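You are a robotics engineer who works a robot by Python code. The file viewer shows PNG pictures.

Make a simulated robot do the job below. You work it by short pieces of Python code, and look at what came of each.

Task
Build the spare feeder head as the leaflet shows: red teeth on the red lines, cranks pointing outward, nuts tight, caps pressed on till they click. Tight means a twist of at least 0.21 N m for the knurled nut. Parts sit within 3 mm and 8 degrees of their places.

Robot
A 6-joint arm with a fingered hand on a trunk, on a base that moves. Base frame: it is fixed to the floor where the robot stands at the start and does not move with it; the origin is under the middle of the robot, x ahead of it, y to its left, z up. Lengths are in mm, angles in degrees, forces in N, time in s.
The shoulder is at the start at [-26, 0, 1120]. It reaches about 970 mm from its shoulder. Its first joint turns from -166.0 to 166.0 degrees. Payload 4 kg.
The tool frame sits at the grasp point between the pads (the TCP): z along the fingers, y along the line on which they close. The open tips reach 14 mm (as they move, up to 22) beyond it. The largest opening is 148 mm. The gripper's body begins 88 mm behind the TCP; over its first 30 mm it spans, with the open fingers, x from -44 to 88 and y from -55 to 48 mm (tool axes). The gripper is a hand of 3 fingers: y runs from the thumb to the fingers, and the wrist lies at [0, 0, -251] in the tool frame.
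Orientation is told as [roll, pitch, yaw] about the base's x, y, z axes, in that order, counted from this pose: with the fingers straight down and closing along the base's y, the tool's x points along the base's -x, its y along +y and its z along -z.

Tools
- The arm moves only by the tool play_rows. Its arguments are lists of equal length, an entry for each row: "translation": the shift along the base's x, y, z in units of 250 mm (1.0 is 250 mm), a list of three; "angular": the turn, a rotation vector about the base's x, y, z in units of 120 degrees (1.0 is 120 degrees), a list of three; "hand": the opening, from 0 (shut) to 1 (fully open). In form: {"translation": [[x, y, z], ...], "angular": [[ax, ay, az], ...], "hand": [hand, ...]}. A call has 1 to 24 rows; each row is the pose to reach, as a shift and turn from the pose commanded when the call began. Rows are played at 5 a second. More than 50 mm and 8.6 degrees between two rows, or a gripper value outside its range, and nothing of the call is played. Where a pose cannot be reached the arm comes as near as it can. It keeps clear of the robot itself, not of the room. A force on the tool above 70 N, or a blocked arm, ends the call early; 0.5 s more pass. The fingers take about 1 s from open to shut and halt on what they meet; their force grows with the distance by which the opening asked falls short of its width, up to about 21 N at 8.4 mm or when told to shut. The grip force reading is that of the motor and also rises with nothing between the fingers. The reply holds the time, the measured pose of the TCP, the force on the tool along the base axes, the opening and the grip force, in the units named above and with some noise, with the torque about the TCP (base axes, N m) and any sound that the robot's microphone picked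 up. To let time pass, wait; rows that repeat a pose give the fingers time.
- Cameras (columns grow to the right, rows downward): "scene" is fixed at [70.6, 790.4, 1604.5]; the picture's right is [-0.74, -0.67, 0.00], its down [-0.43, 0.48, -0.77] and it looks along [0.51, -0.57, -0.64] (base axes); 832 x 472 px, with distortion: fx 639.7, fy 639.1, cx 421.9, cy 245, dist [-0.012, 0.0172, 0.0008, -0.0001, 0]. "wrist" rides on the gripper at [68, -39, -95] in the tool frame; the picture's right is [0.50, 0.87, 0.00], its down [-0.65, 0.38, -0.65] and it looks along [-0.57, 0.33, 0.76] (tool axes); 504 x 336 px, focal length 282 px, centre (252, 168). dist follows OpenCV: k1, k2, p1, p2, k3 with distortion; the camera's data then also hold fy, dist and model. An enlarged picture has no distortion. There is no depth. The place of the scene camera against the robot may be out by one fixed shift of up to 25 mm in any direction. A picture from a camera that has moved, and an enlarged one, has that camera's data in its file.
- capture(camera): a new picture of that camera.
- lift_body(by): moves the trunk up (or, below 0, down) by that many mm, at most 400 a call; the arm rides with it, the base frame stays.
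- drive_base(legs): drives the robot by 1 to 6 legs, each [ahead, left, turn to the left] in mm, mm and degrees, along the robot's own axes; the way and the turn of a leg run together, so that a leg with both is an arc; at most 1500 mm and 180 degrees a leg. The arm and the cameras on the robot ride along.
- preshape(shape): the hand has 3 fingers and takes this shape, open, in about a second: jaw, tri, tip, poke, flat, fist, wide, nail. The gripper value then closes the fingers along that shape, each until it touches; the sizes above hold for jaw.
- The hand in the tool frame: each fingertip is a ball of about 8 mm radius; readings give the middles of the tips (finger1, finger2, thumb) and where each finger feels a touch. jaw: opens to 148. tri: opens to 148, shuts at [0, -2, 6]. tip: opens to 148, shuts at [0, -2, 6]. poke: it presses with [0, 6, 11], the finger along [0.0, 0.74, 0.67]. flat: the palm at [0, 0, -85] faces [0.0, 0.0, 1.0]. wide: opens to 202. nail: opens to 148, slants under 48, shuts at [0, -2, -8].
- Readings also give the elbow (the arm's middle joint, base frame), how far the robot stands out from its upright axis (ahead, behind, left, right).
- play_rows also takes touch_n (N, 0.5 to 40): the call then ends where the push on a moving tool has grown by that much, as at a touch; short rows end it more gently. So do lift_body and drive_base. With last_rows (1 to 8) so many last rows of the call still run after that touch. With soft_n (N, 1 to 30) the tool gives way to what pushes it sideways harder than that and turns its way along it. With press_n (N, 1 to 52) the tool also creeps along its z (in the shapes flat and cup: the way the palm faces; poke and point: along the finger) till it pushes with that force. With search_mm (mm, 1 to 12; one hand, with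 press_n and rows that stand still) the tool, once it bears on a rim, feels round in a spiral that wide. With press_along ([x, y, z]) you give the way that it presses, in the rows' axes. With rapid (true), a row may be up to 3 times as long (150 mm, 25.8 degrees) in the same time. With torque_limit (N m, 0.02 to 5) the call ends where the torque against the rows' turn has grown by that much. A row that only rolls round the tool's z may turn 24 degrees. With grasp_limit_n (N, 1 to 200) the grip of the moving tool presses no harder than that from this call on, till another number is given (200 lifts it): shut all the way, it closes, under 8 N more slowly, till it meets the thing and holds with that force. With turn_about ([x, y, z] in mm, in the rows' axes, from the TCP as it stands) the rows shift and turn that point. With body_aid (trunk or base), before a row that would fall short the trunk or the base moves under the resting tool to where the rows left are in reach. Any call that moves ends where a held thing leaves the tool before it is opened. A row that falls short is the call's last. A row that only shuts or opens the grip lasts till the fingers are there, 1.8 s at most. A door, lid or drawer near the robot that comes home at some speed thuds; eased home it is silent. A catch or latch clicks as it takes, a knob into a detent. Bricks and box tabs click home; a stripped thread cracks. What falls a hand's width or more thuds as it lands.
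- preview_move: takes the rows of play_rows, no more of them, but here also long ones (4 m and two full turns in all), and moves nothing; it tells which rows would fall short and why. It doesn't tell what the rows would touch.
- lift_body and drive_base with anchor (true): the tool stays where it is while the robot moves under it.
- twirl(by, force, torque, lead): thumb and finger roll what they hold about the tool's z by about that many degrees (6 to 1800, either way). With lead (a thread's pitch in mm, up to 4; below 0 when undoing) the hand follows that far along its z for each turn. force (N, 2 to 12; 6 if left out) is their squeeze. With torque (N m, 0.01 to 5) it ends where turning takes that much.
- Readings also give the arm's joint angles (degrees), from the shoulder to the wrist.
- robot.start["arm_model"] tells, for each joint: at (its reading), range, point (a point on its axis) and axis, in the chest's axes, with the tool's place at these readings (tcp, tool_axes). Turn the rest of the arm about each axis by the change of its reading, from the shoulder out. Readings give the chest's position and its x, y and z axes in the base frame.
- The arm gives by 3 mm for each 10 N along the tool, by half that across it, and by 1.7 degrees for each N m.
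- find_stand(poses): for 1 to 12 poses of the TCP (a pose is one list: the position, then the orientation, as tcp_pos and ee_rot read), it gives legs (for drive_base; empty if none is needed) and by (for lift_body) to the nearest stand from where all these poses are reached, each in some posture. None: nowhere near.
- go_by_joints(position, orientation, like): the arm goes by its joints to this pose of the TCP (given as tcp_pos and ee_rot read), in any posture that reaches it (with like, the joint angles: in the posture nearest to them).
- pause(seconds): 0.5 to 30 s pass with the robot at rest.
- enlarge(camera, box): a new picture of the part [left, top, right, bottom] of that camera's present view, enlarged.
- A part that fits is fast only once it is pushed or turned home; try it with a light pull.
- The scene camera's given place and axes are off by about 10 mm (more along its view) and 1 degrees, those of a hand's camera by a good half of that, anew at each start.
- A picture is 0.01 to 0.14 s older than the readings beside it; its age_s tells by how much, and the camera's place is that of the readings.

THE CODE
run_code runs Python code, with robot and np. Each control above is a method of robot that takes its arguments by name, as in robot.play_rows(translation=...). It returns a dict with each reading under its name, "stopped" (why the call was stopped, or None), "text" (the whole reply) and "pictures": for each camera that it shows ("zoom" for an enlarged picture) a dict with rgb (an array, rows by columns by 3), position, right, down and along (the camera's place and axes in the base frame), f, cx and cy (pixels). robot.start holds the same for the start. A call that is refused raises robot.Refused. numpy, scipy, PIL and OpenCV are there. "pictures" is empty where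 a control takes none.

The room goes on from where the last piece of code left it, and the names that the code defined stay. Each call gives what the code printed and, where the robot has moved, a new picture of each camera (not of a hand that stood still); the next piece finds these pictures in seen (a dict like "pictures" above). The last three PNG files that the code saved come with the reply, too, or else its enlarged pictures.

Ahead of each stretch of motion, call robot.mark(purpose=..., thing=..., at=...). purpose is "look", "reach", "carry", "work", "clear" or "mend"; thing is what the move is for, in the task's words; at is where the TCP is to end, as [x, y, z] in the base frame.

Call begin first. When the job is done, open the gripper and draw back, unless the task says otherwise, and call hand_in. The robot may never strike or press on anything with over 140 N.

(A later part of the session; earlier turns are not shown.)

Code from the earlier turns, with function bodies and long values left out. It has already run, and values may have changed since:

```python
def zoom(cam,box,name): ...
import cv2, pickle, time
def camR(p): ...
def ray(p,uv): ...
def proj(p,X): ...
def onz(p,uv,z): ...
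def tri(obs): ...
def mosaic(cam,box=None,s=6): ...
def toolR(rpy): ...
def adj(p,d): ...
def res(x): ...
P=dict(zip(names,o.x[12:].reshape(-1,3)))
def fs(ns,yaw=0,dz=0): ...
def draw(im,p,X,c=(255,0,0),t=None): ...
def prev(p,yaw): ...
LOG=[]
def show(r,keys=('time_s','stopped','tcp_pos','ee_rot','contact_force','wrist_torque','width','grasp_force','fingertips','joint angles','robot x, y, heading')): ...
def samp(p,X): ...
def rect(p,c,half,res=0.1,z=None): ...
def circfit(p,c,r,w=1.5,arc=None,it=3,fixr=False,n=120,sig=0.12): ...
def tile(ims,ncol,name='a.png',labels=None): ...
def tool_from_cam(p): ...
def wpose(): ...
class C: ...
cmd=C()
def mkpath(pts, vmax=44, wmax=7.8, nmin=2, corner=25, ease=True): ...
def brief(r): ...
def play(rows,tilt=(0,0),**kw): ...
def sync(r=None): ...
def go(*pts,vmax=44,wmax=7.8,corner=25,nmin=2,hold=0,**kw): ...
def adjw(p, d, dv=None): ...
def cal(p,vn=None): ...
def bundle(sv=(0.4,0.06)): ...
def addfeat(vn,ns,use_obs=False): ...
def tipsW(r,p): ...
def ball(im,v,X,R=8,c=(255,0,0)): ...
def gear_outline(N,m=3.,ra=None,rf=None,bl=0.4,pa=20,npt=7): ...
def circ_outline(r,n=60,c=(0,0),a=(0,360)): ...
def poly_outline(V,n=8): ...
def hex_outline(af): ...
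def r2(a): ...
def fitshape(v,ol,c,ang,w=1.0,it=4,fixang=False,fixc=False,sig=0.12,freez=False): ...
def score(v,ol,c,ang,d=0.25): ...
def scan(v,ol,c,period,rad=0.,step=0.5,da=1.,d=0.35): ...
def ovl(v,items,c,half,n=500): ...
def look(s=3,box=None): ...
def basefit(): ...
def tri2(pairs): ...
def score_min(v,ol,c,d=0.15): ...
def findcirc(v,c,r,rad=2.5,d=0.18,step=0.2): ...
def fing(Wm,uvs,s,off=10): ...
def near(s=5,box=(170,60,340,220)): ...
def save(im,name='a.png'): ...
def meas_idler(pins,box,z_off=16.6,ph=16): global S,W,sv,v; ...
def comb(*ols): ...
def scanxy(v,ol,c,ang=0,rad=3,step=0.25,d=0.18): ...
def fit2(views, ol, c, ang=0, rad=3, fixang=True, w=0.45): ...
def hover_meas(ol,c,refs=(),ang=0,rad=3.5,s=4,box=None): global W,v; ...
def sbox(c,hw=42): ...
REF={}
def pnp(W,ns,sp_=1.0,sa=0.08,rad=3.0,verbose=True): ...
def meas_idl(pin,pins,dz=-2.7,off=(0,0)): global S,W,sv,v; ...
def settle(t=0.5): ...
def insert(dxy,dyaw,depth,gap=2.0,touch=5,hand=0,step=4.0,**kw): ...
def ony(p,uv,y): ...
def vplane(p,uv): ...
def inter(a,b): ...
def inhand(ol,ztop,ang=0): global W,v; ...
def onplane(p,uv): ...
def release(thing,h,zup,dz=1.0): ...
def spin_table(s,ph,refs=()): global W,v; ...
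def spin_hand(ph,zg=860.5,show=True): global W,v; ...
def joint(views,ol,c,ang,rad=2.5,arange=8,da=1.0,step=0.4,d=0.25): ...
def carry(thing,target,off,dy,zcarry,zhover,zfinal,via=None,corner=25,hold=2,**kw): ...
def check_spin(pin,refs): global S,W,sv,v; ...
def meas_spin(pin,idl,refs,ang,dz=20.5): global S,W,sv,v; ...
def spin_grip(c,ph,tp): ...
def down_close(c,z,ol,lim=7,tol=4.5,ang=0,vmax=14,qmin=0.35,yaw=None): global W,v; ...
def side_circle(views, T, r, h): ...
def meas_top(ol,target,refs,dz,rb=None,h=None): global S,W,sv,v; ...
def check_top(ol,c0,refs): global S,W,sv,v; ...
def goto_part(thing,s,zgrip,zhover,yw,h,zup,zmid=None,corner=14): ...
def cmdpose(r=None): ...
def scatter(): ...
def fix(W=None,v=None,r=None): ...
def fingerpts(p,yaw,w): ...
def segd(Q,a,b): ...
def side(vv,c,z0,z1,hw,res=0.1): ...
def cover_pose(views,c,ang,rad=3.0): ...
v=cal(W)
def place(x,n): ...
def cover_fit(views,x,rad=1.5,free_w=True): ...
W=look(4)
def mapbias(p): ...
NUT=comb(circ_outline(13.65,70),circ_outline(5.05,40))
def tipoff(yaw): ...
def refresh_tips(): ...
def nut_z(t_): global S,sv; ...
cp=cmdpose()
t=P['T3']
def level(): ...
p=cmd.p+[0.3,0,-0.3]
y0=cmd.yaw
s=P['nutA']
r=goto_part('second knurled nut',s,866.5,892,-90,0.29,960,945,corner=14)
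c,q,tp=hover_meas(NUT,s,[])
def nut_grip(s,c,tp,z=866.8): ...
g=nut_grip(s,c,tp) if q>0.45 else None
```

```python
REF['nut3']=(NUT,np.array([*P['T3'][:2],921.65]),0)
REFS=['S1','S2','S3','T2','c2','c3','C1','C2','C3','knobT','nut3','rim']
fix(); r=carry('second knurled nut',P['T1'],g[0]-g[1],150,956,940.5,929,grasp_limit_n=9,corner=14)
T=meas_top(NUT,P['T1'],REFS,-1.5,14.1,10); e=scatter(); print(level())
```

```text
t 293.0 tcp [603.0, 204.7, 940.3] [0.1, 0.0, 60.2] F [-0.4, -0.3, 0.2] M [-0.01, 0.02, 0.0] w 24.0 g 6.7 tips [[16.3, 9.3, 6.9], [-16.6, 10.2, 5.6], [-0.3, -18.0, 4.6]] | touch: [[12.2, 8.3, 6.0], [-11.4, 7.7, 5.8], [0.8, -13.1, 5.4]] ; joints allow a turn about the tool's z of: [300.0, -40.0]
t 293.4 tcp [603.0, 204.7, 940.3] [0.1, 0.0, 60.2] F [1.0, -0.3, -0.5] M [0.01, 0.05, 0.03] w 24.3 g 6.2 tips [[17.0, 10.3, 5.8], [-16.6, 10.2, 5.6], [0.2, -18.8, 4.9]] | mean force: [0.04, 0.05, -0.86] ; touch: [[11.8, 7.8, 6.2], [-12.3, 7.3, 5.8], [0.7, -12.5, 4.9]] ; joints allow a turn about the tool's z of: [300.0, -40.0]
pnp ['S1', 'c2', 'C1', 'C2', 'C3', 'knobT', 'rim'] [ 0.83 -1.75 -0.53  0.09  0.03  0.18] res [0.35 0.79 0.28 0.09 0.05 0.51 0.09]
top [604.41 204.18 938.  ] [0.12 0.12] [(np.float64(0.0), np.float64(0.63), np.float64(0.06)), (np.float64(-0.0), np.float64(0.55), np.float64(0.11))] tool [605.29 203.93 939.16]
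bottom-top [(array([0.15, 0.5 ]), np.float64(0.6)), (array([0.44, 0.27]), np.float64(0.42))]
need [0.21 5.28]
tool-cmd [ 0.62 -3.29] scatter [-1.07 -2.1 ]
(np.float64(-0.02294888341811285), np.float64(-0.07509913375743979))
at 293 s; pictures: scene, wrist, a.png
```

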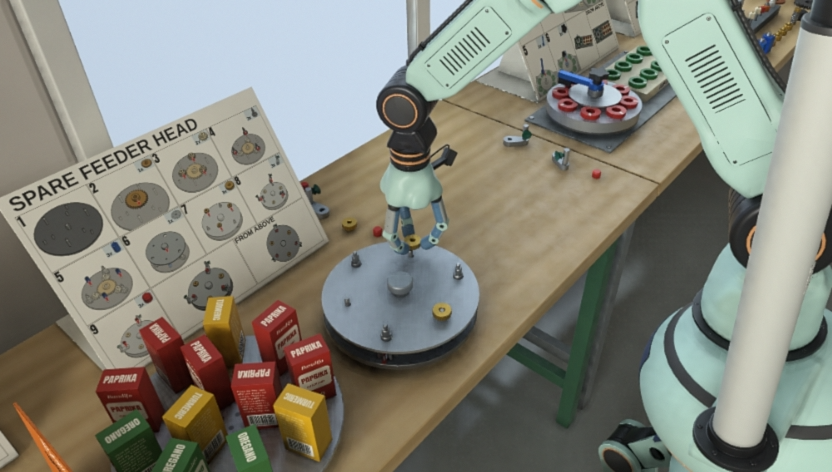

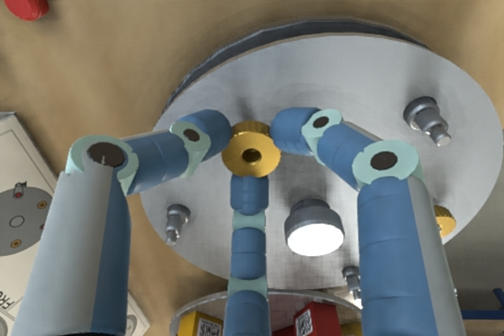

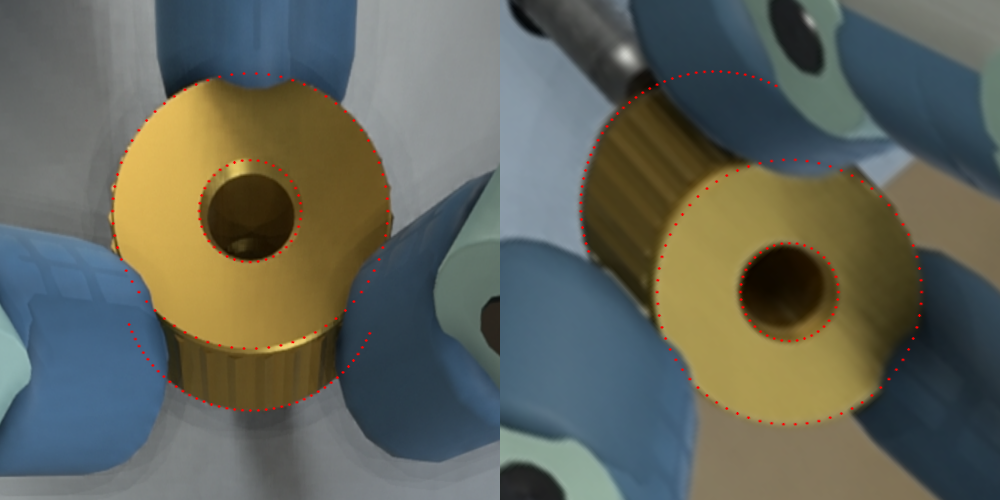

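```python
r=insert((-0.4,4.0),0,14.5,gap=2.6,touch=3,step=2.5)
z=nut_z('T1')
```

```text
t 295.7 tcp [603.3, 211.2, 928.5] [0.1, 0.0, 60.2] F [0.2, 0.6, 0.2] M [0.03, 0.01, 0.01] w 24.8 g 8.5 tips [[16.9, 8.9, 5.1], [-16.6, 10.2, 5.6], [0.2, -18.8, 4.9]] | touch: [[11.3, 8.4, 5.3], [-12.1, 7.7, 5.7], [1.0, -12.9, 4.5]] ; joints allow a turn about the tool's z of: [290.0, -40.0] ; stopped in row 8: the force on the tool changed by as much as was asked; the commanded pose now lies on the row's line, as far along as the tool got
went down 11.8
nut top z 926.7 gap to cover 5.2 fit [ 0.06 -0.03] 0.58
at 296 s; pictures: scene, wrist, a.png
```

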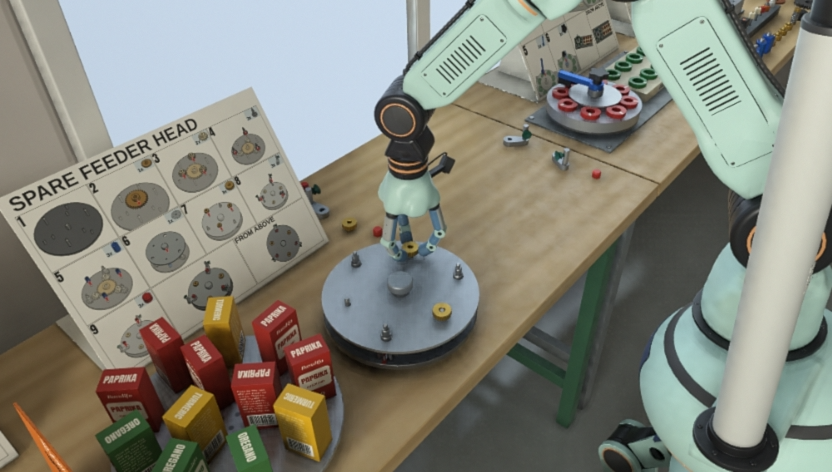

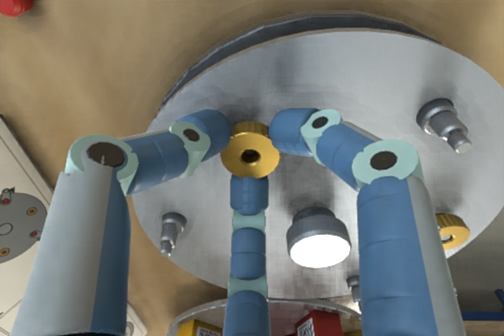

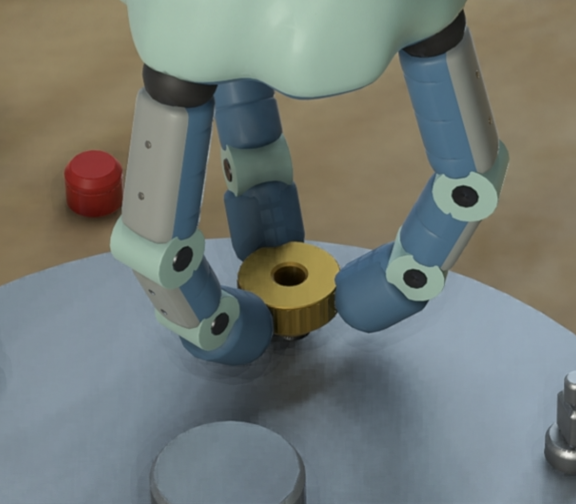

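```python
def roll(total,hand,dz=0.0,rate=23.5,**kw):
    n=int(np.ceil(abs(total)/rate+0.9)); w=np.ones(n); w[0]=0.6; w[-1]=0.5; f=np.cumsum(w)/w.sum()
    while abs(total)*np.diff(np.r_[0,f]).max()>rate: n+=1; w=np.ones(n); w[0]=0.6; w[-1]=0.5; f=np.cumsum(w)/w.sum()
    # turn about the tool's own axis
    ax=-toolR(LOG[-1]['ee_rot'])[:,2]; ax=np.array([0,0,1.]) if np.linalg.norm(ax[:2])<0.006 else ax
    r=robot.play_rows(translation=[[0,0,dz*k_/250] for k_ in f],angular=[list(ax*total*k_/120) for k_ in f],hand=[hand]*n,**kw)
    y0=cmd.yaw; cmd.p[2]+=dz; cmd.hand=hand; cmd.yaw=y0+total; brief(r)
    if r['stopped']: cmd.yaw=y0+np.sign(total)*((np.sign(total)*(r['ee_rot'][2]-y0)+10)%360-10); cmd.p[2]-=dz*(1-(cmd.yaw-y0)/total)
    return r
robot.mark(purpose='work',thing='second knurled nut',at=[604.6,209.5,923])
r=roll(-284,0.0,dz=-1.0,torque_limit=0.15); print(cmd.yaw)
z=nut_z('T1')
```

```text
t 298.8 tcp [603.6, 210.5, 928.1] [0.3, -0.2, 136.1] F [0.0, -0.7, -1.5] M [0.01, 0.03, 0.01] w 24.9 g 6.6 tips [[17.6, 10.2, 5.9], [-16.6, 10.2, 5.6], [0.2, -18.8, 4.9]] | touch: [[11.8, 6.6, 6.1], [-11.4, 7.2, 6.2], [1.5, -12.9, 4.6]] ; joints allow a turn about the tool's z of: [10.0, -330.0]
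-223.96774011162
nut top z 925.6 gap to cover 4.1 fit [ 0.1  -0.16] 0.55
at 299 s; pictures: scene, wrist, a.png
```

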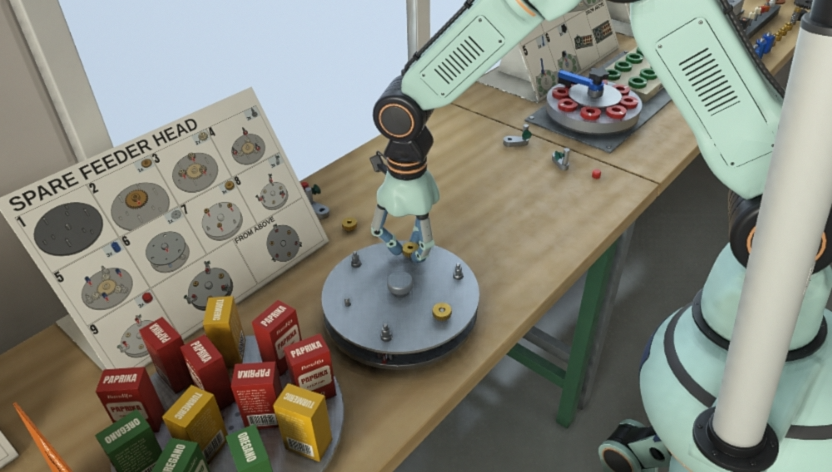

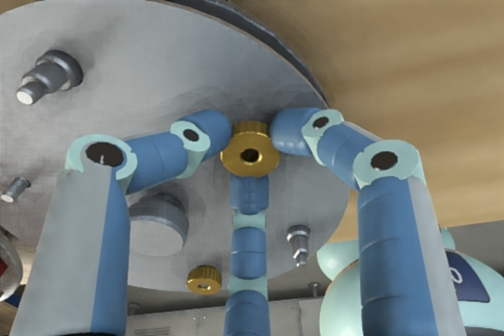

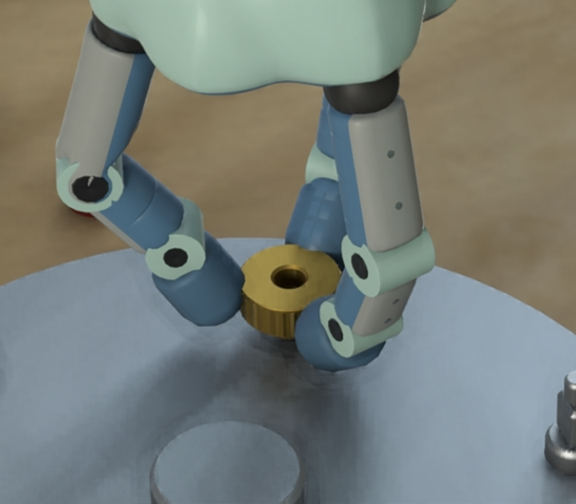

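```python
def stroke(back=320,fwd=320,lim=7.5):
    play([(*cmd.p,cmd.yaw,0.27)]); roll(back,0.27)
    play([(*cmd.p,cmd.yaw,0.0)],grasp_limit_n=lim)
    return roll(-fwd,0.0,dz=-1.25*fwd/360,torque_limit=0.12)
for i in range(3):
    r=stroke(); z=nut_z('T1')
    if r['stopped'] or z<922.3: break
print(cmd.yaw,cmd.p)
```

```text
t 299.9 tcp [603.5, 210.5, 928.1] [0.2, -0.1, 136.3] F [0.0, -0.3, 0.3] M [-0.05, -0.06, 0.02] w 40.5 g 0.1 tips [[24.0, 13.1, 6.2], [-24.4, 13.4, 6.0], [0.1, -27.8, 6.1]] | mean force: [0.0, -0.2, -0.07] ; joints allow a turn about the tool's z of: [10.0, -330.0]
t 303.4 tcp [603.0, 211.1, 929.6] [0.3, -0.2, 96.3] F [-0.7, 0.5, -0.8] M [0.02, 0.01, 0.03] w 39.3 g 0.1 tips [[25.2, 14.6, 5.7], [-24.4, 13.4, 6.0], [0.1, -27.8, 6.1]] | joints allow a turn about the tool's z of: [330.0, -10.0]
t 304.5 tcp [603.1, 211.6, 929.2] [0.3, -0.2, 96.1] F [0.7, 1.1, -0.2] M [0.01, -0.04, 0.0] w 21.9 g 5.3 tips [[17.7, 10.6, 6.0], [-16.1, 9.4, 6.3], [0.6, -19.5, 5.4]] | mean force: [0.44, 0.27, -0.03] ; touch: [[13.9, 6.1, 6.2], [-10.0, 6.0, 5.7], [1.4, -12.2, 5.7]] ; joints allow a turn about the tool's z of: [330.0, -10.0]
t 307.9 tcp [602.3, 211.4, 927.0] [0.1, -0.4, 135.7] F [-2.2, 2.4, 0.2] M [0.01, 0.0, 0.03] w 21.6 g 7.5 tips [[17.7, 9.7, 5.8], [-16.1, 9.4, 6.3], [0.6, -19.5, 5.4]] | touch: [[14.2, 5.8, 4.9], [-11.1, 5.8, 5.8], [0.8, -13.6, 6.3]] ; joints allow a turn about the tool's z of: [10.0, -330.0]
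nut top z 924.6 gap to cover 3.1 fit [ 0.02 -0.09] 0.58
t 309.0 tcp [602.9, 210.5, 926.1] [0.1, -0.3, 136.0] F [0.9, 0.2, 0.7] M [0.01, 0.0, 0.01] w 41.8 g 0.0 tips [[25.0, 13.5, 6.0], [-23.7, 13.6, 6.4], [-0.1, -28.2, 5.7]] | mean force: [-0.63, 1.01, 0.51] ; joints allow a turn about the tool's z of: [10.0, -330.0]
t 312.5 tcp [604.0, 212.0, 925.8] [0.0, -0.3, 96.1] F [0.4, -0.9, -0.4] M [-0.01, 0.0, 0.04] w 40.9 g 0.0 tips [[25.0, 13.5, 6.0], [-23.7, 13.6, 6.4], [-0.4, -28.3, 5.9]] | joints allow a turn about the tool's z of: [330.0, -10.0]
t 313.7 tcp [603.8, 212.2, 925.3] [0.0, -0.2, 96.0] F [-1.1, 0.0, -0.1] M [0.0, -0.01, 0.04] w 25.5 g 5.4 tips [[17.4, 10.2, 4.7], [-16.2, 8.9, 5.6], [0.2, -19.6, 4.5]] | mean force: [-0.27, 0.27, 0.22] ; touch: [[12.6, 5.5, 4.9], [-11.5, 6.5, 6.0], [1.0, -14.4, 5.1]] ; joints allow a turn about the tool's z of: [330.0, -10.0]
t 317.1 tcp [602.9, 209.7, 924.0] [-0.2, -0.3, 135.9] F [-0.4, 1.0, 1.6] M [-0.01, 0.03, 0.04] w 26.4 g 5.5 tips [[16.6, 8.3, 5.5], [-16.2, 8.9, 5.6], [0.2, -19.6, 4.5]] | touch: [[13.7, 6.4, 5.2], [-10.6, 6.3, 6.3], [0.8, -13.9, 5.2]] ; joints allow a turn about the tool's z of: [10.0, -330.0]
nut top z 923.5 gap to cover 2.0 fit [ 0.   -0.05] 0.63
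t 318.3 tcp [603.2, 209.6, 923.5] [-0.3, -0.3, 136.1] F [-0.4, 0.5, -0.4] M [0.05, 0.0, 0.03] w 39.2 g 0.0 tips [[24.4, 12.7, 6.2], [-25.4, 14.4, 6.1], [-0.1, -27.8, 6.2]] | mean force: [-0.55, 0.31, 0.74] ; joints allow a turn about the tool's z of: [10.0, -330.0]
t 321.7 tcp [604.8, 210.5, 924.8] [0.4, -0.2, 96.3] F [-0.4, 0.3, 0.5] M [0.01, 0.04, -0.02] w 39.3 g 0.0 tips [[23.2, 13.8, 6.4], [-25.4, 14.4, 6.1], [-0.1, -27.8, 6.2]] | joints allow a turn about the tool's z of: [330.0, -10.0]
t 322.9 tcp [605.3, 210.4, 925.1] [0.4, -0.3, 96.0] F [2.2, -1.2, -0.1] M [0.0, 0.0, -0.03] w 20.6 g 4.9 tips [[16.6, 10.4, 6.1], [-16.6, 9.7, 5.9], [0.2, -18.6, 7.5]] | mean force: [0.46, -0.26, 0.02] ; touch: [[11.6, 6.7, 6.2], [-12.5, 6.9, 6.0], [-0.7, -13.1, 6.2]] ; joints allow a turn about the tool's z of: [330.0, -10.0]
t 326.5 tcp [604.9, 210.2, 923.5] [-0.2, -0.4, 135.9] F [0.4, 0.6, -0.1] M [0.04, -0.01, 0.03] w 22.6 g 5.2 tips [[15.7, 10.0, 6.0], [-18.2, 9.9, 6.2], [0.4, -17.4, 5.6]] | touch: [[11.1, 7.2, 5.5], [-13.8, 6.1, 5.9], [-0.8, -13.1, 5.9]] ; joints allow a turn about the tool's z of: [10.0, -330.0]
nut top z 922.5 gap to cover 1.0 fit [-0.16  0.07] 0.54
-223.96774011162 [604.06 211.38 923.74]
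at 326 s; pictures: scene, wrist, a.png
```

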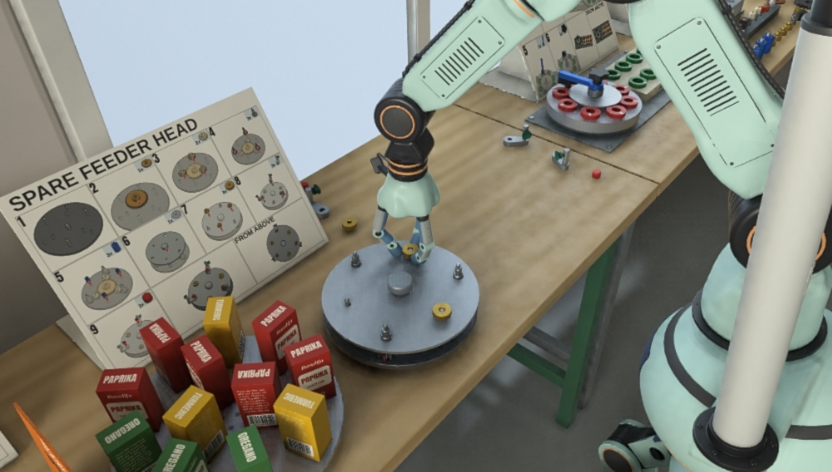

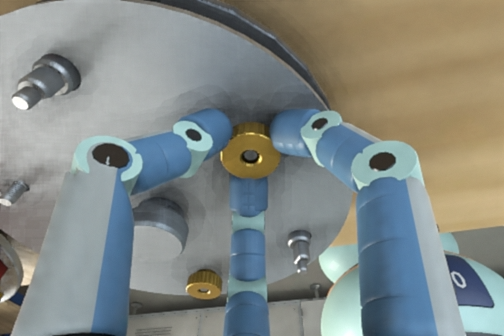

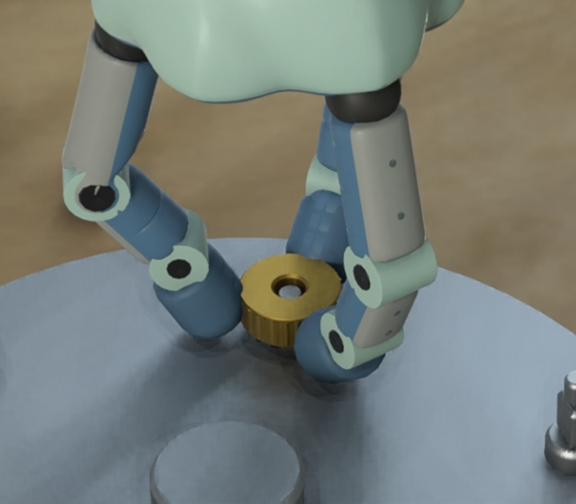

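```python
def final_stroke(fast,back=320):
    play([(*cmd.p,cmd.yaw,0.27)]); roll(back,0.27)
    play([(*cmd.p,cmd.yaw,0.0)],grasp_limit_n=18)
    nf=int(fast//22); steps=np.r_[[fast/nf]*nf if nf else [],[7.5]*(24-nf)]; a=np.cumsum(steps); a=a[a<=back]; y0=cmd.yaw
    r=robot.play_rows(translation=[[0,0,-0.4*x/a[-1]/250] for x in a],angular=[[0,0,-x/120] for x in a],hand=[0.0]*len(a),torque_limit=0.15); brief(r)
    cmd.yaw=y0-((y0-r['ee_rot'][2]+10)%360-10); print('turned',y0-cmd.yaw); return r
r=final_stroke(154); z=nut_z('T1')
```

```text
t 327.4 tcp [604.9, 210.0, 923.4] [-0.2, -0.4, 136.0] F [0.5, 0.3, -0.2] M [0.01, 0.0, 0.01] w 41.1 g 0.1 tips [[23.8, 13.8, 6.5], [-24.7, 14.2, 6.2], [0.0, -27.7, 5.5]] | mean force: [0.11, 0.39, 0.37] ; joints allow a turn about the tool's z of: [10.0, -330.0]
t 330.9 tcp [602.8, 211.2, 923.5] [0.2, -0.3, 96.0] F [-0.2, 1.4, 0.1] M [0.0, -0.03, 0.02] w 39.9 g 0.0 tips [[23.8, 13.8, 6.5], [-24.7, 14.2, 6.2], [0.5, -28.3, 6.0]] | joints allow a turn about the tool's z of: [330.0, -10.0]
t 332.2 tcp [604.6, 210.6, 923.2] [0.2, -0.3, 95.8] F [1.4, 0.4, -0.8] M [0.03, -0.02, -0.03] w 20.6 g 12.7 tips [[17.2, 9.8, 6.0], [-16.9, 10.2, 5.9], [0.0, -17.8, 6.7]] | mean force: [0.56, -0.14, 0.06] ; touch: [[11.5, 7.3, 5.7], [-11.4, 6.7, 5.6], [-1.6, -13.4, 5.2]] ; joints allow a turn about the tool's z of: [330.0, -10.0]
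t 337.8 tcp [603.9, 212.3, 921.6] [0.0, -0.9, -175.8] F [-1.2, 0.2, 0.0] M [0.06, -0.01, 0.14] w 21.1 g 17.9 tips [[17.0, 9.4, 4.8], [-16.4, 10.5, 5.0], [-0.4, -16.4, 5.6]] | touch: [[13.0, 6.9, 4.9], [-11.7, 8.9, 4.8], [0.4, -12.1, 6.1]] ; joints allow a turn about the tool's z of: [60.0, -280.0] ; stopped in row 24: the torque grew by the amount asked; the commanded pose is now the measured one
turned 271.83225988838
nut top z 921.5 gap to cover 0.0 fit [ 0.05 -0.03] 0.65
at 338 s; pictures: scene, wrist, a.png
```

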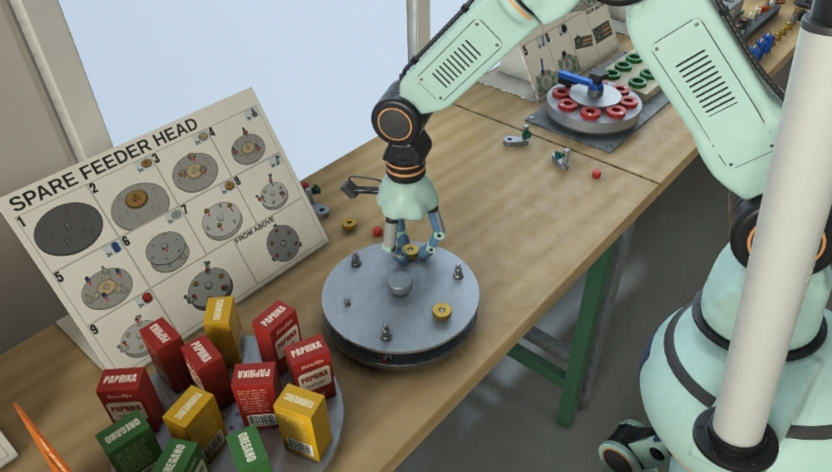

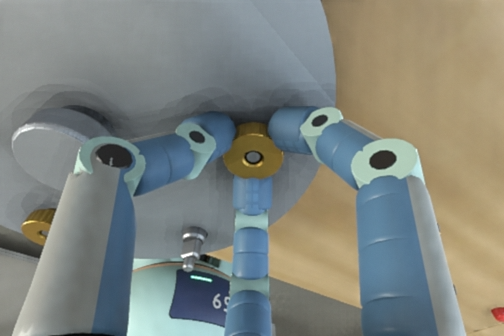

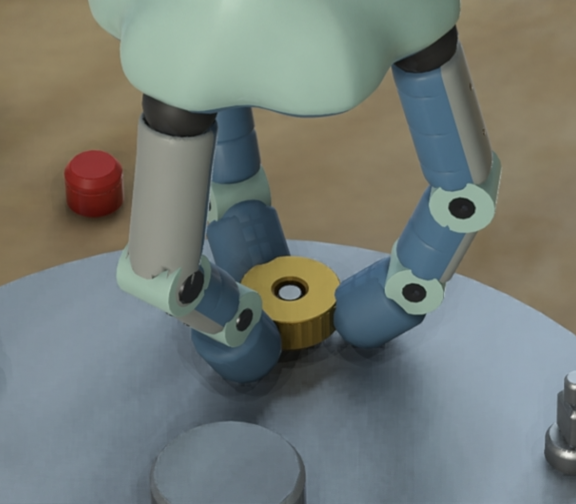

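```python
def topup(lim):
    y0=cmd.yaw; a=2.5*np.arange(1,19)
    r=robot.play_rows(translation=[[0,0,0]]*len(a),angular=[[0,0,-x/120] for x in a],hand=[0.0]*len(a),torque_limit=lim,grasp_limit_n=200); brief(r)
    cmd.yaw=y0-((y0-r['ee_rot'][2]+10)%360-10); print('turned',y0-cmd.yaw); return r
r=topup(0.15); z=nut_z('T1')
```

```text
t 341.0 tcp [605.2, 212.6, 921.8] [-0.2, -1.0, 168.3] F [0.2, 1.2, 0.1] M [0.02, -0.02, 0.35] w 21.0 g 20.6 tips [[17.0, 9.4, 4.8], [-15.5, 10.6, 5.0], [0.6, -16.6, 5.1]] | touch: [[12.1, 7.8, 5.1], [-11.6, 7.8, 4.8], [0.3, -11.1, 5.0]] ; joints allow a turn about the tool's z of: [40.0, -290.0] ; stopped in row 8: the torque grew by the amount asked; the commanded pose is now the measured one
turned 15.899999999999977
nut top z 921.4 gap to cover -0.1 fit [ 0.1  -0.07] 0.55
at 341 s; pictures: scene, wrist, a.png
```

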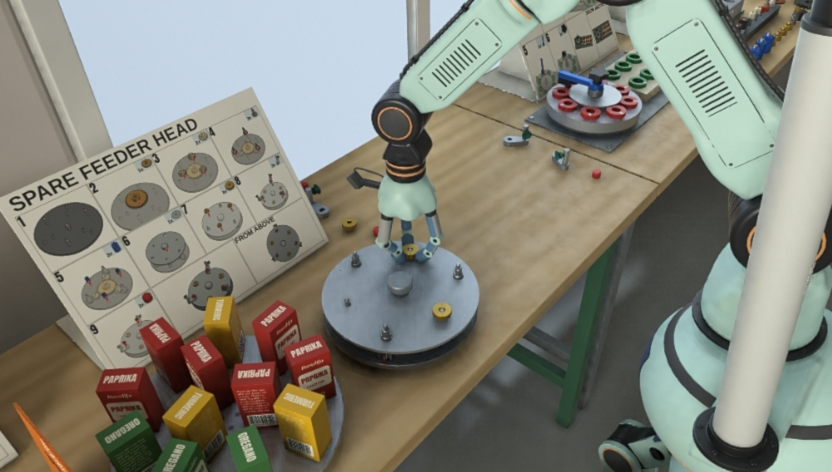

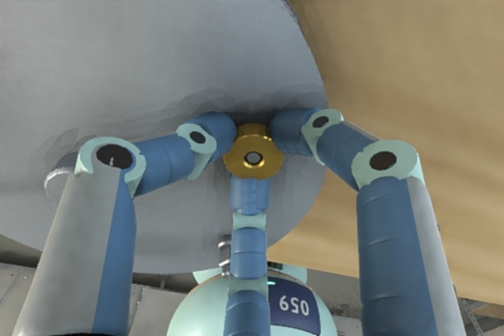

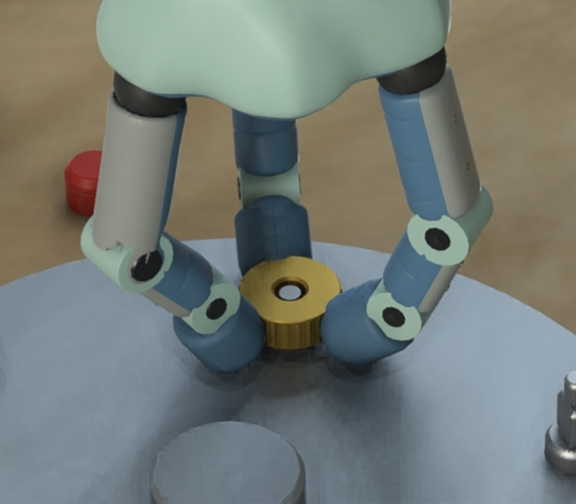

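```python
cmd.p=cmdpose(); cmd.p=cmd.p+mapbias(cmd.p)
release('second knurled nut',0.28,958); print(cmd.p,cmd.yaw)
s=P['nutC']; robot.mark(purpose='reach',thing='third knurled nut',at=[s[0],s[1],866.5]); p=cmd.p.copy(); tl=level()
r=go((p[0],p[1],950,cmd.yaw+20,0.28),(700,170,955,-90,0.28),(s[0],s[1],935,-30,0.28),(s[0],s[1],892,-30,0.28),corner=14,hold=1)
c,q,tp=hover_meas(NUT,s,[]); print(cmd.p,level()); save(cv2.resize(W['rgb'],None,fx=0.5,fy=0.5))
```

```text
t 342.0 tcp [605.0, 212.2, 922.0] [-0.1, -1.0, 167.8] F [-0.8, 0.2, 0.9] M [-0.03, -0.01, -0.01] w 42.6 g 0.1 tips [[24.8, 14.3, 6.0], [-24.0, 14.4, 4.8], [0.5, -29.0, 6.0]] | mean force: [-0.13, 0.47, -0.02] ; joints allow a turn about the tool's z of: [40.0, -290.0]
[605.19 211.67 921.21] -192.21959051422408
t 347.2 tcp [787.3, 179.0, 892.8] [-0.2, -1.1, -29.8] F [0.1, 0.0, -0.2] M [0.03, 0.0, -0.01] w 42.6 g 0.0 tips [[24.8, 14.3, 6.0], [-23.4, 14.4, 4.9], [0.5, -29.0, 6.0]] | joints allow a turn about the tool's z of: [210.0, -120.0]
t 347.4 tcp [787.3, 179.1, 892.9] [-0.2, -1.3, -30.0] F [-0.1, 0.6, 0.7] M [-0.01, -0.01, -0.03] w 42.6 g 0.1 tips [[24.8, 14.3, 6.0], [-23.4, 14.4, 4.9], [0.5, -29.0, 6.0]] | mean force: [0.16, -1.0, -0.07] ; joints allow a turn about the tool's z of: [210.0, -120.0]
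seen at [787.72 181.16 865.21] q 0.52 map [788.3  178.92 865.21] tool [787.65 180.03 891.95] reading [787.3, 179.1, 892.9]
[788.3  178.92 892.  ] (np.float64(0.809060302176116), np.float64(0.9238268816843233))
at 347 s; pictures: scene, wrist, a.png
```

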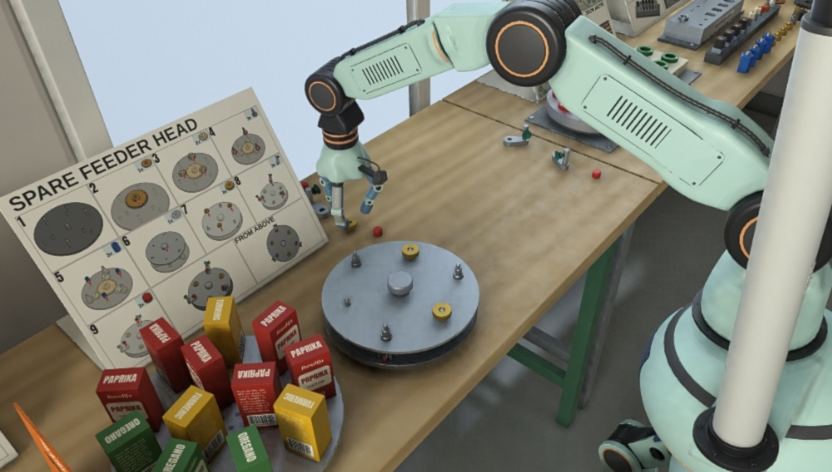

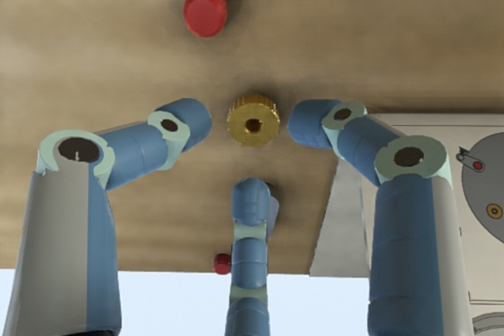

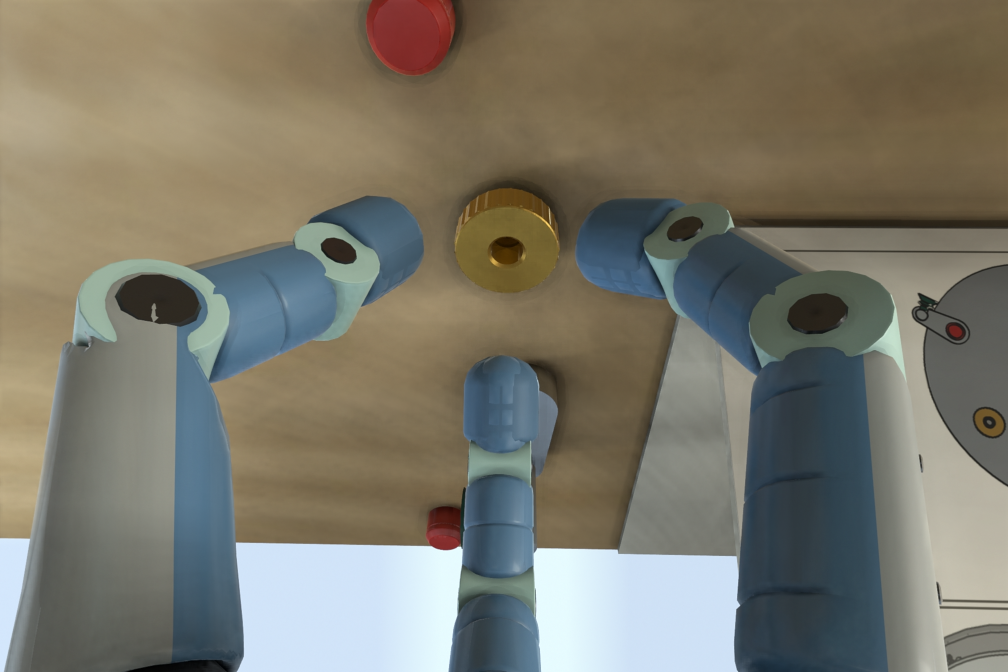

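```python
g=nut_grip(s,c,tp)
if g is not None:
    REF['nut1']=(NUT,np.array([*P['T1'][:2],921.45]),0)
    REFS=['S1','S2','S3','c2','C1','C2','C3','knobT','nut3','nut1','rim']
    y_=cmd.yaw; fix(); r=carry('third knurled nut',P['T2'],g[0]-g[1],90,958,941.5,929,grasp_limit_n=9,corner=14)
    T=meas_top(NUT,P['T2'],REFS,-1.5,14.1,10); e=scatter(); print(level())
```

```text
t 348.7 tcp [787.4, 180.2, 866.3] [0.3, 0.3, -30.1] F [0.2, 0.4, 0.7] M [0.04, 0.0, 0.01] w 42.6 g 0.1 tips [[24.8, 14.3, 6.0], [-23.4, 14.4, 4.9], [0.5, -29.0, 6.0]] | joints allow a turn about the tool's z of: [210.0, -120.0]
closed: tool [788.2  180.49 866.18] [  0.17   0.37 -29.95] offset [-0.   -0.66 -0.97] q 0.69
t 350.0 tcp [787.2, 180.3, 866.5] [0.3, 0.3, -30.1] F [0.5, 0.2, -0.1] M [0.0, 0.0, 0.01] w 23.1 g 7.1 tips [[16.9, 10.0, 6.2], [-18.3, 11.1, 6.1], [0.6, -18.5, 6.4]] | mean force: [-0.12, -0.12, 0.54] ; touch: [[11.6, 8.4, 5.8], [-12.7, 7.7, 6.1], [1.1, -12.3, 5.4]] ; joints allow a turn about the tool's z of: [210.0, -120.0]
closed: tool [787.89 180.57 866.47] [  0.18   0.39 -29.91] offset [ 1.23  0.76 -1.26] q 0.65
t 353.6 tcp [602.5, 352.9, 942.4] [0.0, 0.4, 60.0] F [0.3, 0.3, 0.0] M [0.0, 0.01, 0.04] w 23.3 g 9.5 tips [[15.6, 10.2, 5.1], [-18.2, 9.7, 4.8], [0.4, -17.8, 5.5]] | mean force: [-0.56, -0.4, -0.66] ; touch: [[10.9, 10.1, 5.3], [-12.3, 7.6, 5.3], [1.5, -11.1, 6.5]] ; joints allow a turn about the tool's z of: [280.0, -60.0]
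pnp ['S3', 'c2', 'C3'] [ 0.8  -2.17 -1.49  0.01 -0.02  0.05] res [0.23 0.04 0.2 ]
top [602.44 353.98 941.06] [0.06 0.06] [(np.float64(0.0), np.float64(0.6), np.float64(-0.11)), (np.float64(0.0), np.float64(0.6), np.float64(0.09))] tool [603.57 352.48 941.35]
bottom-top [(array([-0.02,  0.45]), np.float64(0.5)), (array([ 0.49, -0.24]), np.float64(0.5))]
need [-0.48  0.36]
tool-cmd [ 1.58 -1.5 ] scatter [ 0.02 -0.04]
(np.float64(0.30405245155587246), np.float64(-0.21775570114646445))
at 354 s; pictures: scene, wrist, a.png
```

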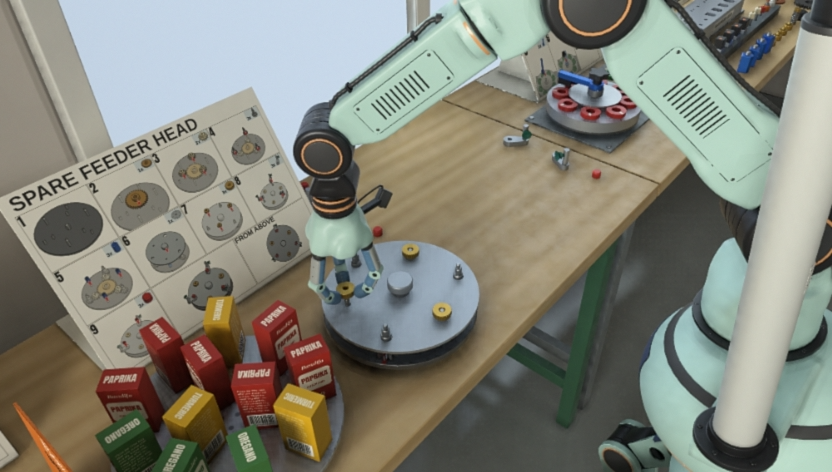

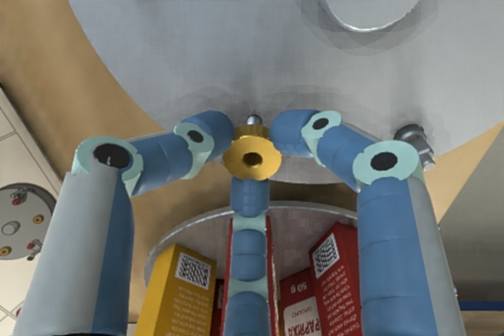

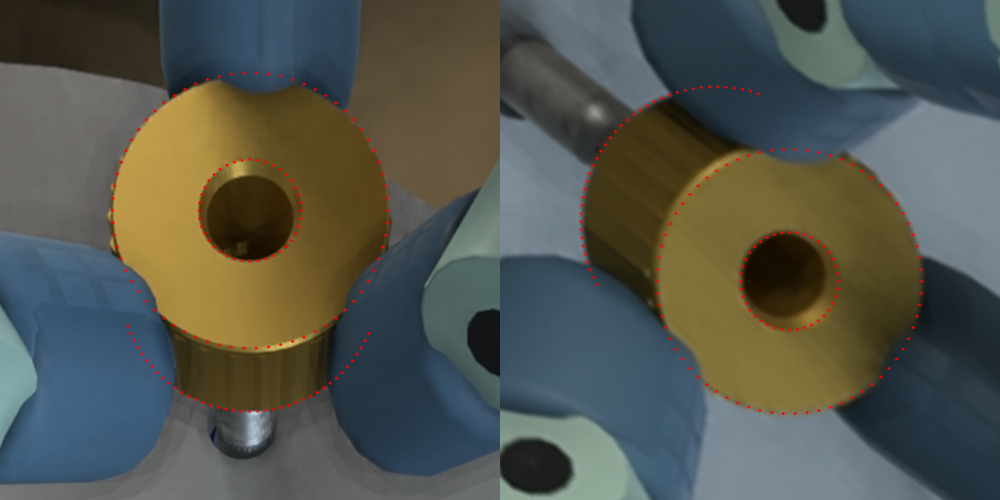

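```python
import inspect
r=insert((-0.5,0.3),0,17.5,gap=5.5,touch=3,step=2.5)
z=nut_z('T2')
```

```text
t 355.9 tcp [600.3, 353.5, 927.3] [0.1, 0.3, 59.8] F [0.8, 0.6, 1.7] M [0.07, -0.01, 0.04] w 23.2 g 9.1 tips [[15.6, 10.2, 5.1], [-18.2, 9.7, 4.8], [0.6, -17.3, 6.5]] | touch: [[10.8, 9.1, 4.7], [-12.2, 7.8, 4.5], [-0.1, -11.1, 6.2]] ; joints allow a turn about the tool's z of: [280.0, -60.0] ; stopped in row 8: the force on the tool changed by as much as was asked; the commanded pose now lies on the row's line, as far along as the tool got
went down 15.1
nut top z 926.8 gap to cover 5.3 fit [-0.06  0.06] 0.55
at 356 s; pictures: scene, wrist, a.png
```

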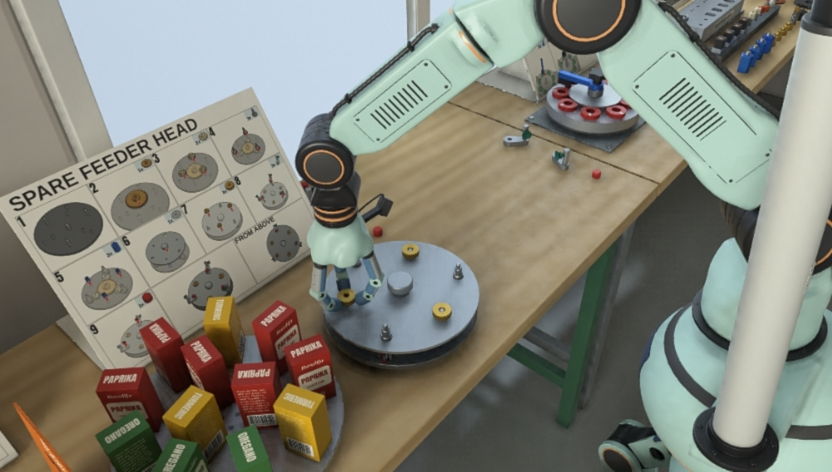

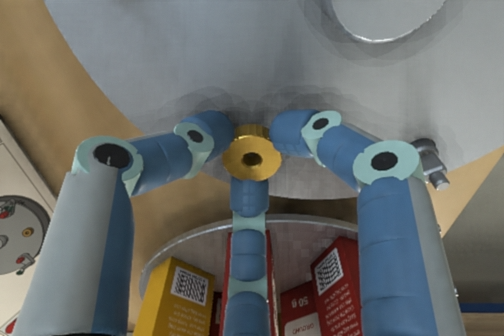

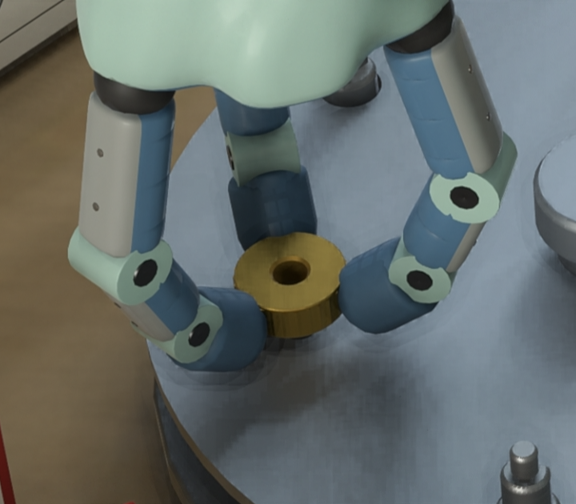

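```python
robot.mark(purpose='work',thing='third knurled nut',at=[602.0,354.3,922.0])
r=roll(-274,0.0,dz=-0.95,torque_limit=0.15)
z=nut_z('T2')
if not r['stopped'] and z<926.5:
    r=stroke(); z=nut_z('T2')
```

```text
t 358.9 tcp [602.6, 355.5, 928.2] [-0.1, 0.1, 145.7] F [-0.1, 5.2, -1.2] M [0.07, 0.02, 0.01] w 23.7 g 9.4 tips [[16.5, 9.3, 5.2], [-18.2, 8.8, 5.2], [0.1, -19.3, 6.9]] | touch: [[10.1, 7.9, 4.6], [-13.5, 6.7, 5.2], [0.0, -13.2, 5.9]] ; joints allow a turn about the tool's z of: [10.0, -330.0]
nut top z 925.8 gap to cover 4.3 fit [-0.04  0.01] 0.59
t 360.3 tcp [600.6, 354.7, 928.2] [-0.1, 0.1, 145.6] F [-0.3, -0.6, -1.0] M [0.03, -0.03, -0.01] w 42.2 g 0.0 tips [[23.9, 13.7, 4.9], [-24.3, 12.6, 4.7], [0.2, -28.8, 5.2]] | mean force: [0.52, 1.47, -0.75] ; joints allow a turn about the tool's z of: [0.0, -330.0]
t 363.7 tcp [601.7, 353.5, 926.0] [0.0, 0.0, 106.3] F [0.4, 0.6, 0.1] M [0.01, 0.01, 0.0] w 39.9 g 0.1 tips [[23.2, 15.0, 5.8], [-24.3, 12.6, 4.7], [-0.2, -28.1, 6.6]] | joints allow a turn about the tool's z of: [330.0, -10.0]
t 365.0 tcp [601.5, 353.6, 925.8] [0.0, 0.1, 106.0] F [-1.1, 1.6, -0.4] M [0.02, 0.02, 0.04] w 22.9 g 5.2 tips [[15.7, 9.8, 5.9], [-18.7, 9.4, 6.4], [0.0, -18.4, 5.9]] | mean force: [-0.34, 0.35, 0.18] ; touch: [[9.9, 7.0, 5.8], [-13.8, 8.5, 5.8], [-0.1, -12.9, 6.2]] ; joints allow a turn about the tool's z of: [330.0, -10.0]
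t 368.4 tcp [602.9, 355.2, 925.7] [0.0, 0.0, 145.7] F [1.6, 1.4, -0.4] M [0.02, -0.02, 0.05] w 22.1 g 7.3 tips [[15.1, 8.5, 5.5], [-17.8, 9.7, 5.9], [0.0, -18.4, 5.9]] | touch: [[10.0, 6.9, 6.3], [-12.2, 6.8, 6.1], [0.7, -14.2, 6.3]] ; joints allow a turn about the tool's z of: [10.0, -330.0]
nut top z 924.7 gap to cover 3.2 fit [-0.04  0.03] 0.74
at 368 s; pictures: scene, wrist, a.png
```

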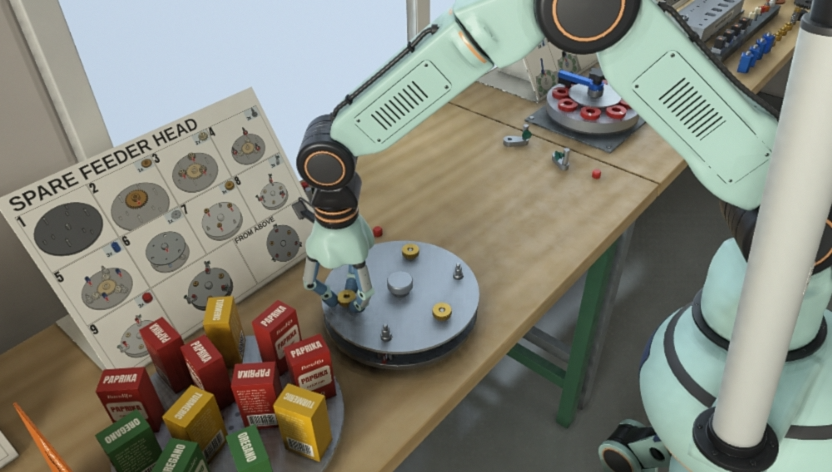

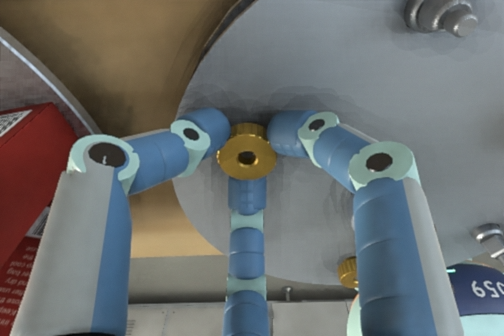

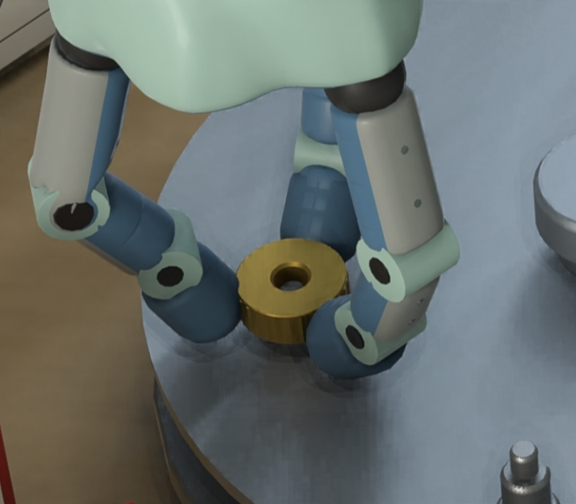

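```python
for i in range(2):
    r=stroke(); z=nut_z('T2')
    if r['stopped'] or z<922.8: break
```

```text
t 369.5 tcp [600.5, 354.0, 926.6] [0.0, 0.1, 146.0] F [-0.5, -0.1, -0.4] M [0.01, -0.02, -0.03] w 38.7 g 0.1 tips [[23.9, 13.8, 6.1], [-25.3, 13.6, 5.9], [-0.2, -29.3, 6.1]] | mean force: [0.55, 0.86, 0.07] ; joints allow a turn about the tool's z of: [10.0, -330.0]
t 373.0 tcp [601.0, 354.5, 925.4] [0.3, 0.2, 106.0] F [-0.3, -0.1, -0.7] M [0.0, -0.02, 0.01] w 38.1 g 0.0 tips [[23.9, 13.8, 6.1], [-25.3, 13.6, 5.9], [-0.4, -27.7, 5.6]] | joints allow a turn about the tool's z of: [330.0, -10.0]
t 374.1 tcp [601.2, 354.8, 925.1] [0.4, 0.2, 105.8] F [0.7, 1.0, -1.1] M [0.03, 0.02, 0.03] w 23.2 g 5.3 tips [[16.9, 8.8, 6.2], [-16.9, 9.3, 6.0], [-0.6, -18.6, 6.4]] | mean force: [0.19, 0.31, 0.3] ; touch: [[10.6, 7.4, 5.7], [-11.9, 6.8, 6.2], [0.3, -13.7, 5.8]] ; joints allow a turn about the tool's z of: [330.0, -10.0]
t 377.5 tcp [601.2, 355.8, 923.9] [-0.2, -0.2, 146.0] F [-0.8, 2.8, 0.0] M [0.01, -0.03, 0.06] w 22.9 g 7.5 tips [[16.0, 10.2, 5.3], [-16.7, 8.7, 6.2], [-0.6, -18.6, 6.4]] | touch: [[10.3, 6.1, 4.7], [-12.1, 7.1, 6.2], [1.4, -14.5, 6.1]] ; joints allow a turn about the tool's z of: [10.0, -330.0]
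nut top z 923.6 gap to cover 2.1 fit [-0.04  0.05] 0.67
t 378.4 tcp [602.9, 354.1, 926.0] [0.0, -0.1, 146.3] F [-0.9, -0.7, -0.1] M [0.02, -0.02, -0.03] w 41.3 g 0.0 tips [[23.0, 12.9, 5.2], [-23.9, 14.6, 6.6], [0.7, -29.2, 5.7]] | mean force: [-0.18, 1.92, -0.81] ; joints allow a turn about the tool's z of: [10.0, -330.0]
t 381.8 tcp [601.2, 354.2, 924.4] [0.3, 0.0, 106.0] F [0.8, -0.8, 0.7] M [0.0, -0.01, 0.01] w 39.4 g 0.0 tips [[24.1, 13.9, 6.2], [-23.9, 14.6, 6.6], [0.7, -29.2, 5.7]] | joints allow a turn about the tool's z of: [330.0, -10.0]
t 382.9 tcp [601.3, 354.6, 924.4] [0.3, -0.2, 105.7] F [0.9, 1.0, -0.2] M [0.0, -0.01, -0.06] w 21.6 g 5.3 tips [[16.7, 9.1, 6.1], [-17.9, 11.5, 6.3], [0.4, -19.6, 5.7]] | mean force: [0.08, 0.43, 0.46] ; touch: [[11.1, 5.7, 6.4], [-13.3, 8.2, 5.9], [-0.7, -14.3, 5.9]] ; joints allow a turn about the tool's z of: [330.0, -10.0]
t 386.4 tcp [602.4, 352.7, 922.4] [-0.4, -0.2, 145.9] F [2.3, 1.7, 0.7] M [0.01, 0.05, 0.01] w 20.4 g 7.6 tips [[13.7, 8.7, 4.6], [-18.6, 8.4, 5.6], [1.4, -19.1, 7.0]] | touch: [[8.7, 4.6, 5.2], [-14.1, 5.6, 6.2], [-1.8, -15.0, 7.1]] ; joints allow a turn about the tool's z of: [10.0, -330.0]
nut top z 922.5 gap to cover 1.0 fit [-0.06  0.05] 0.65
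at 386 s; pictures: scene, wrist, a.png
```

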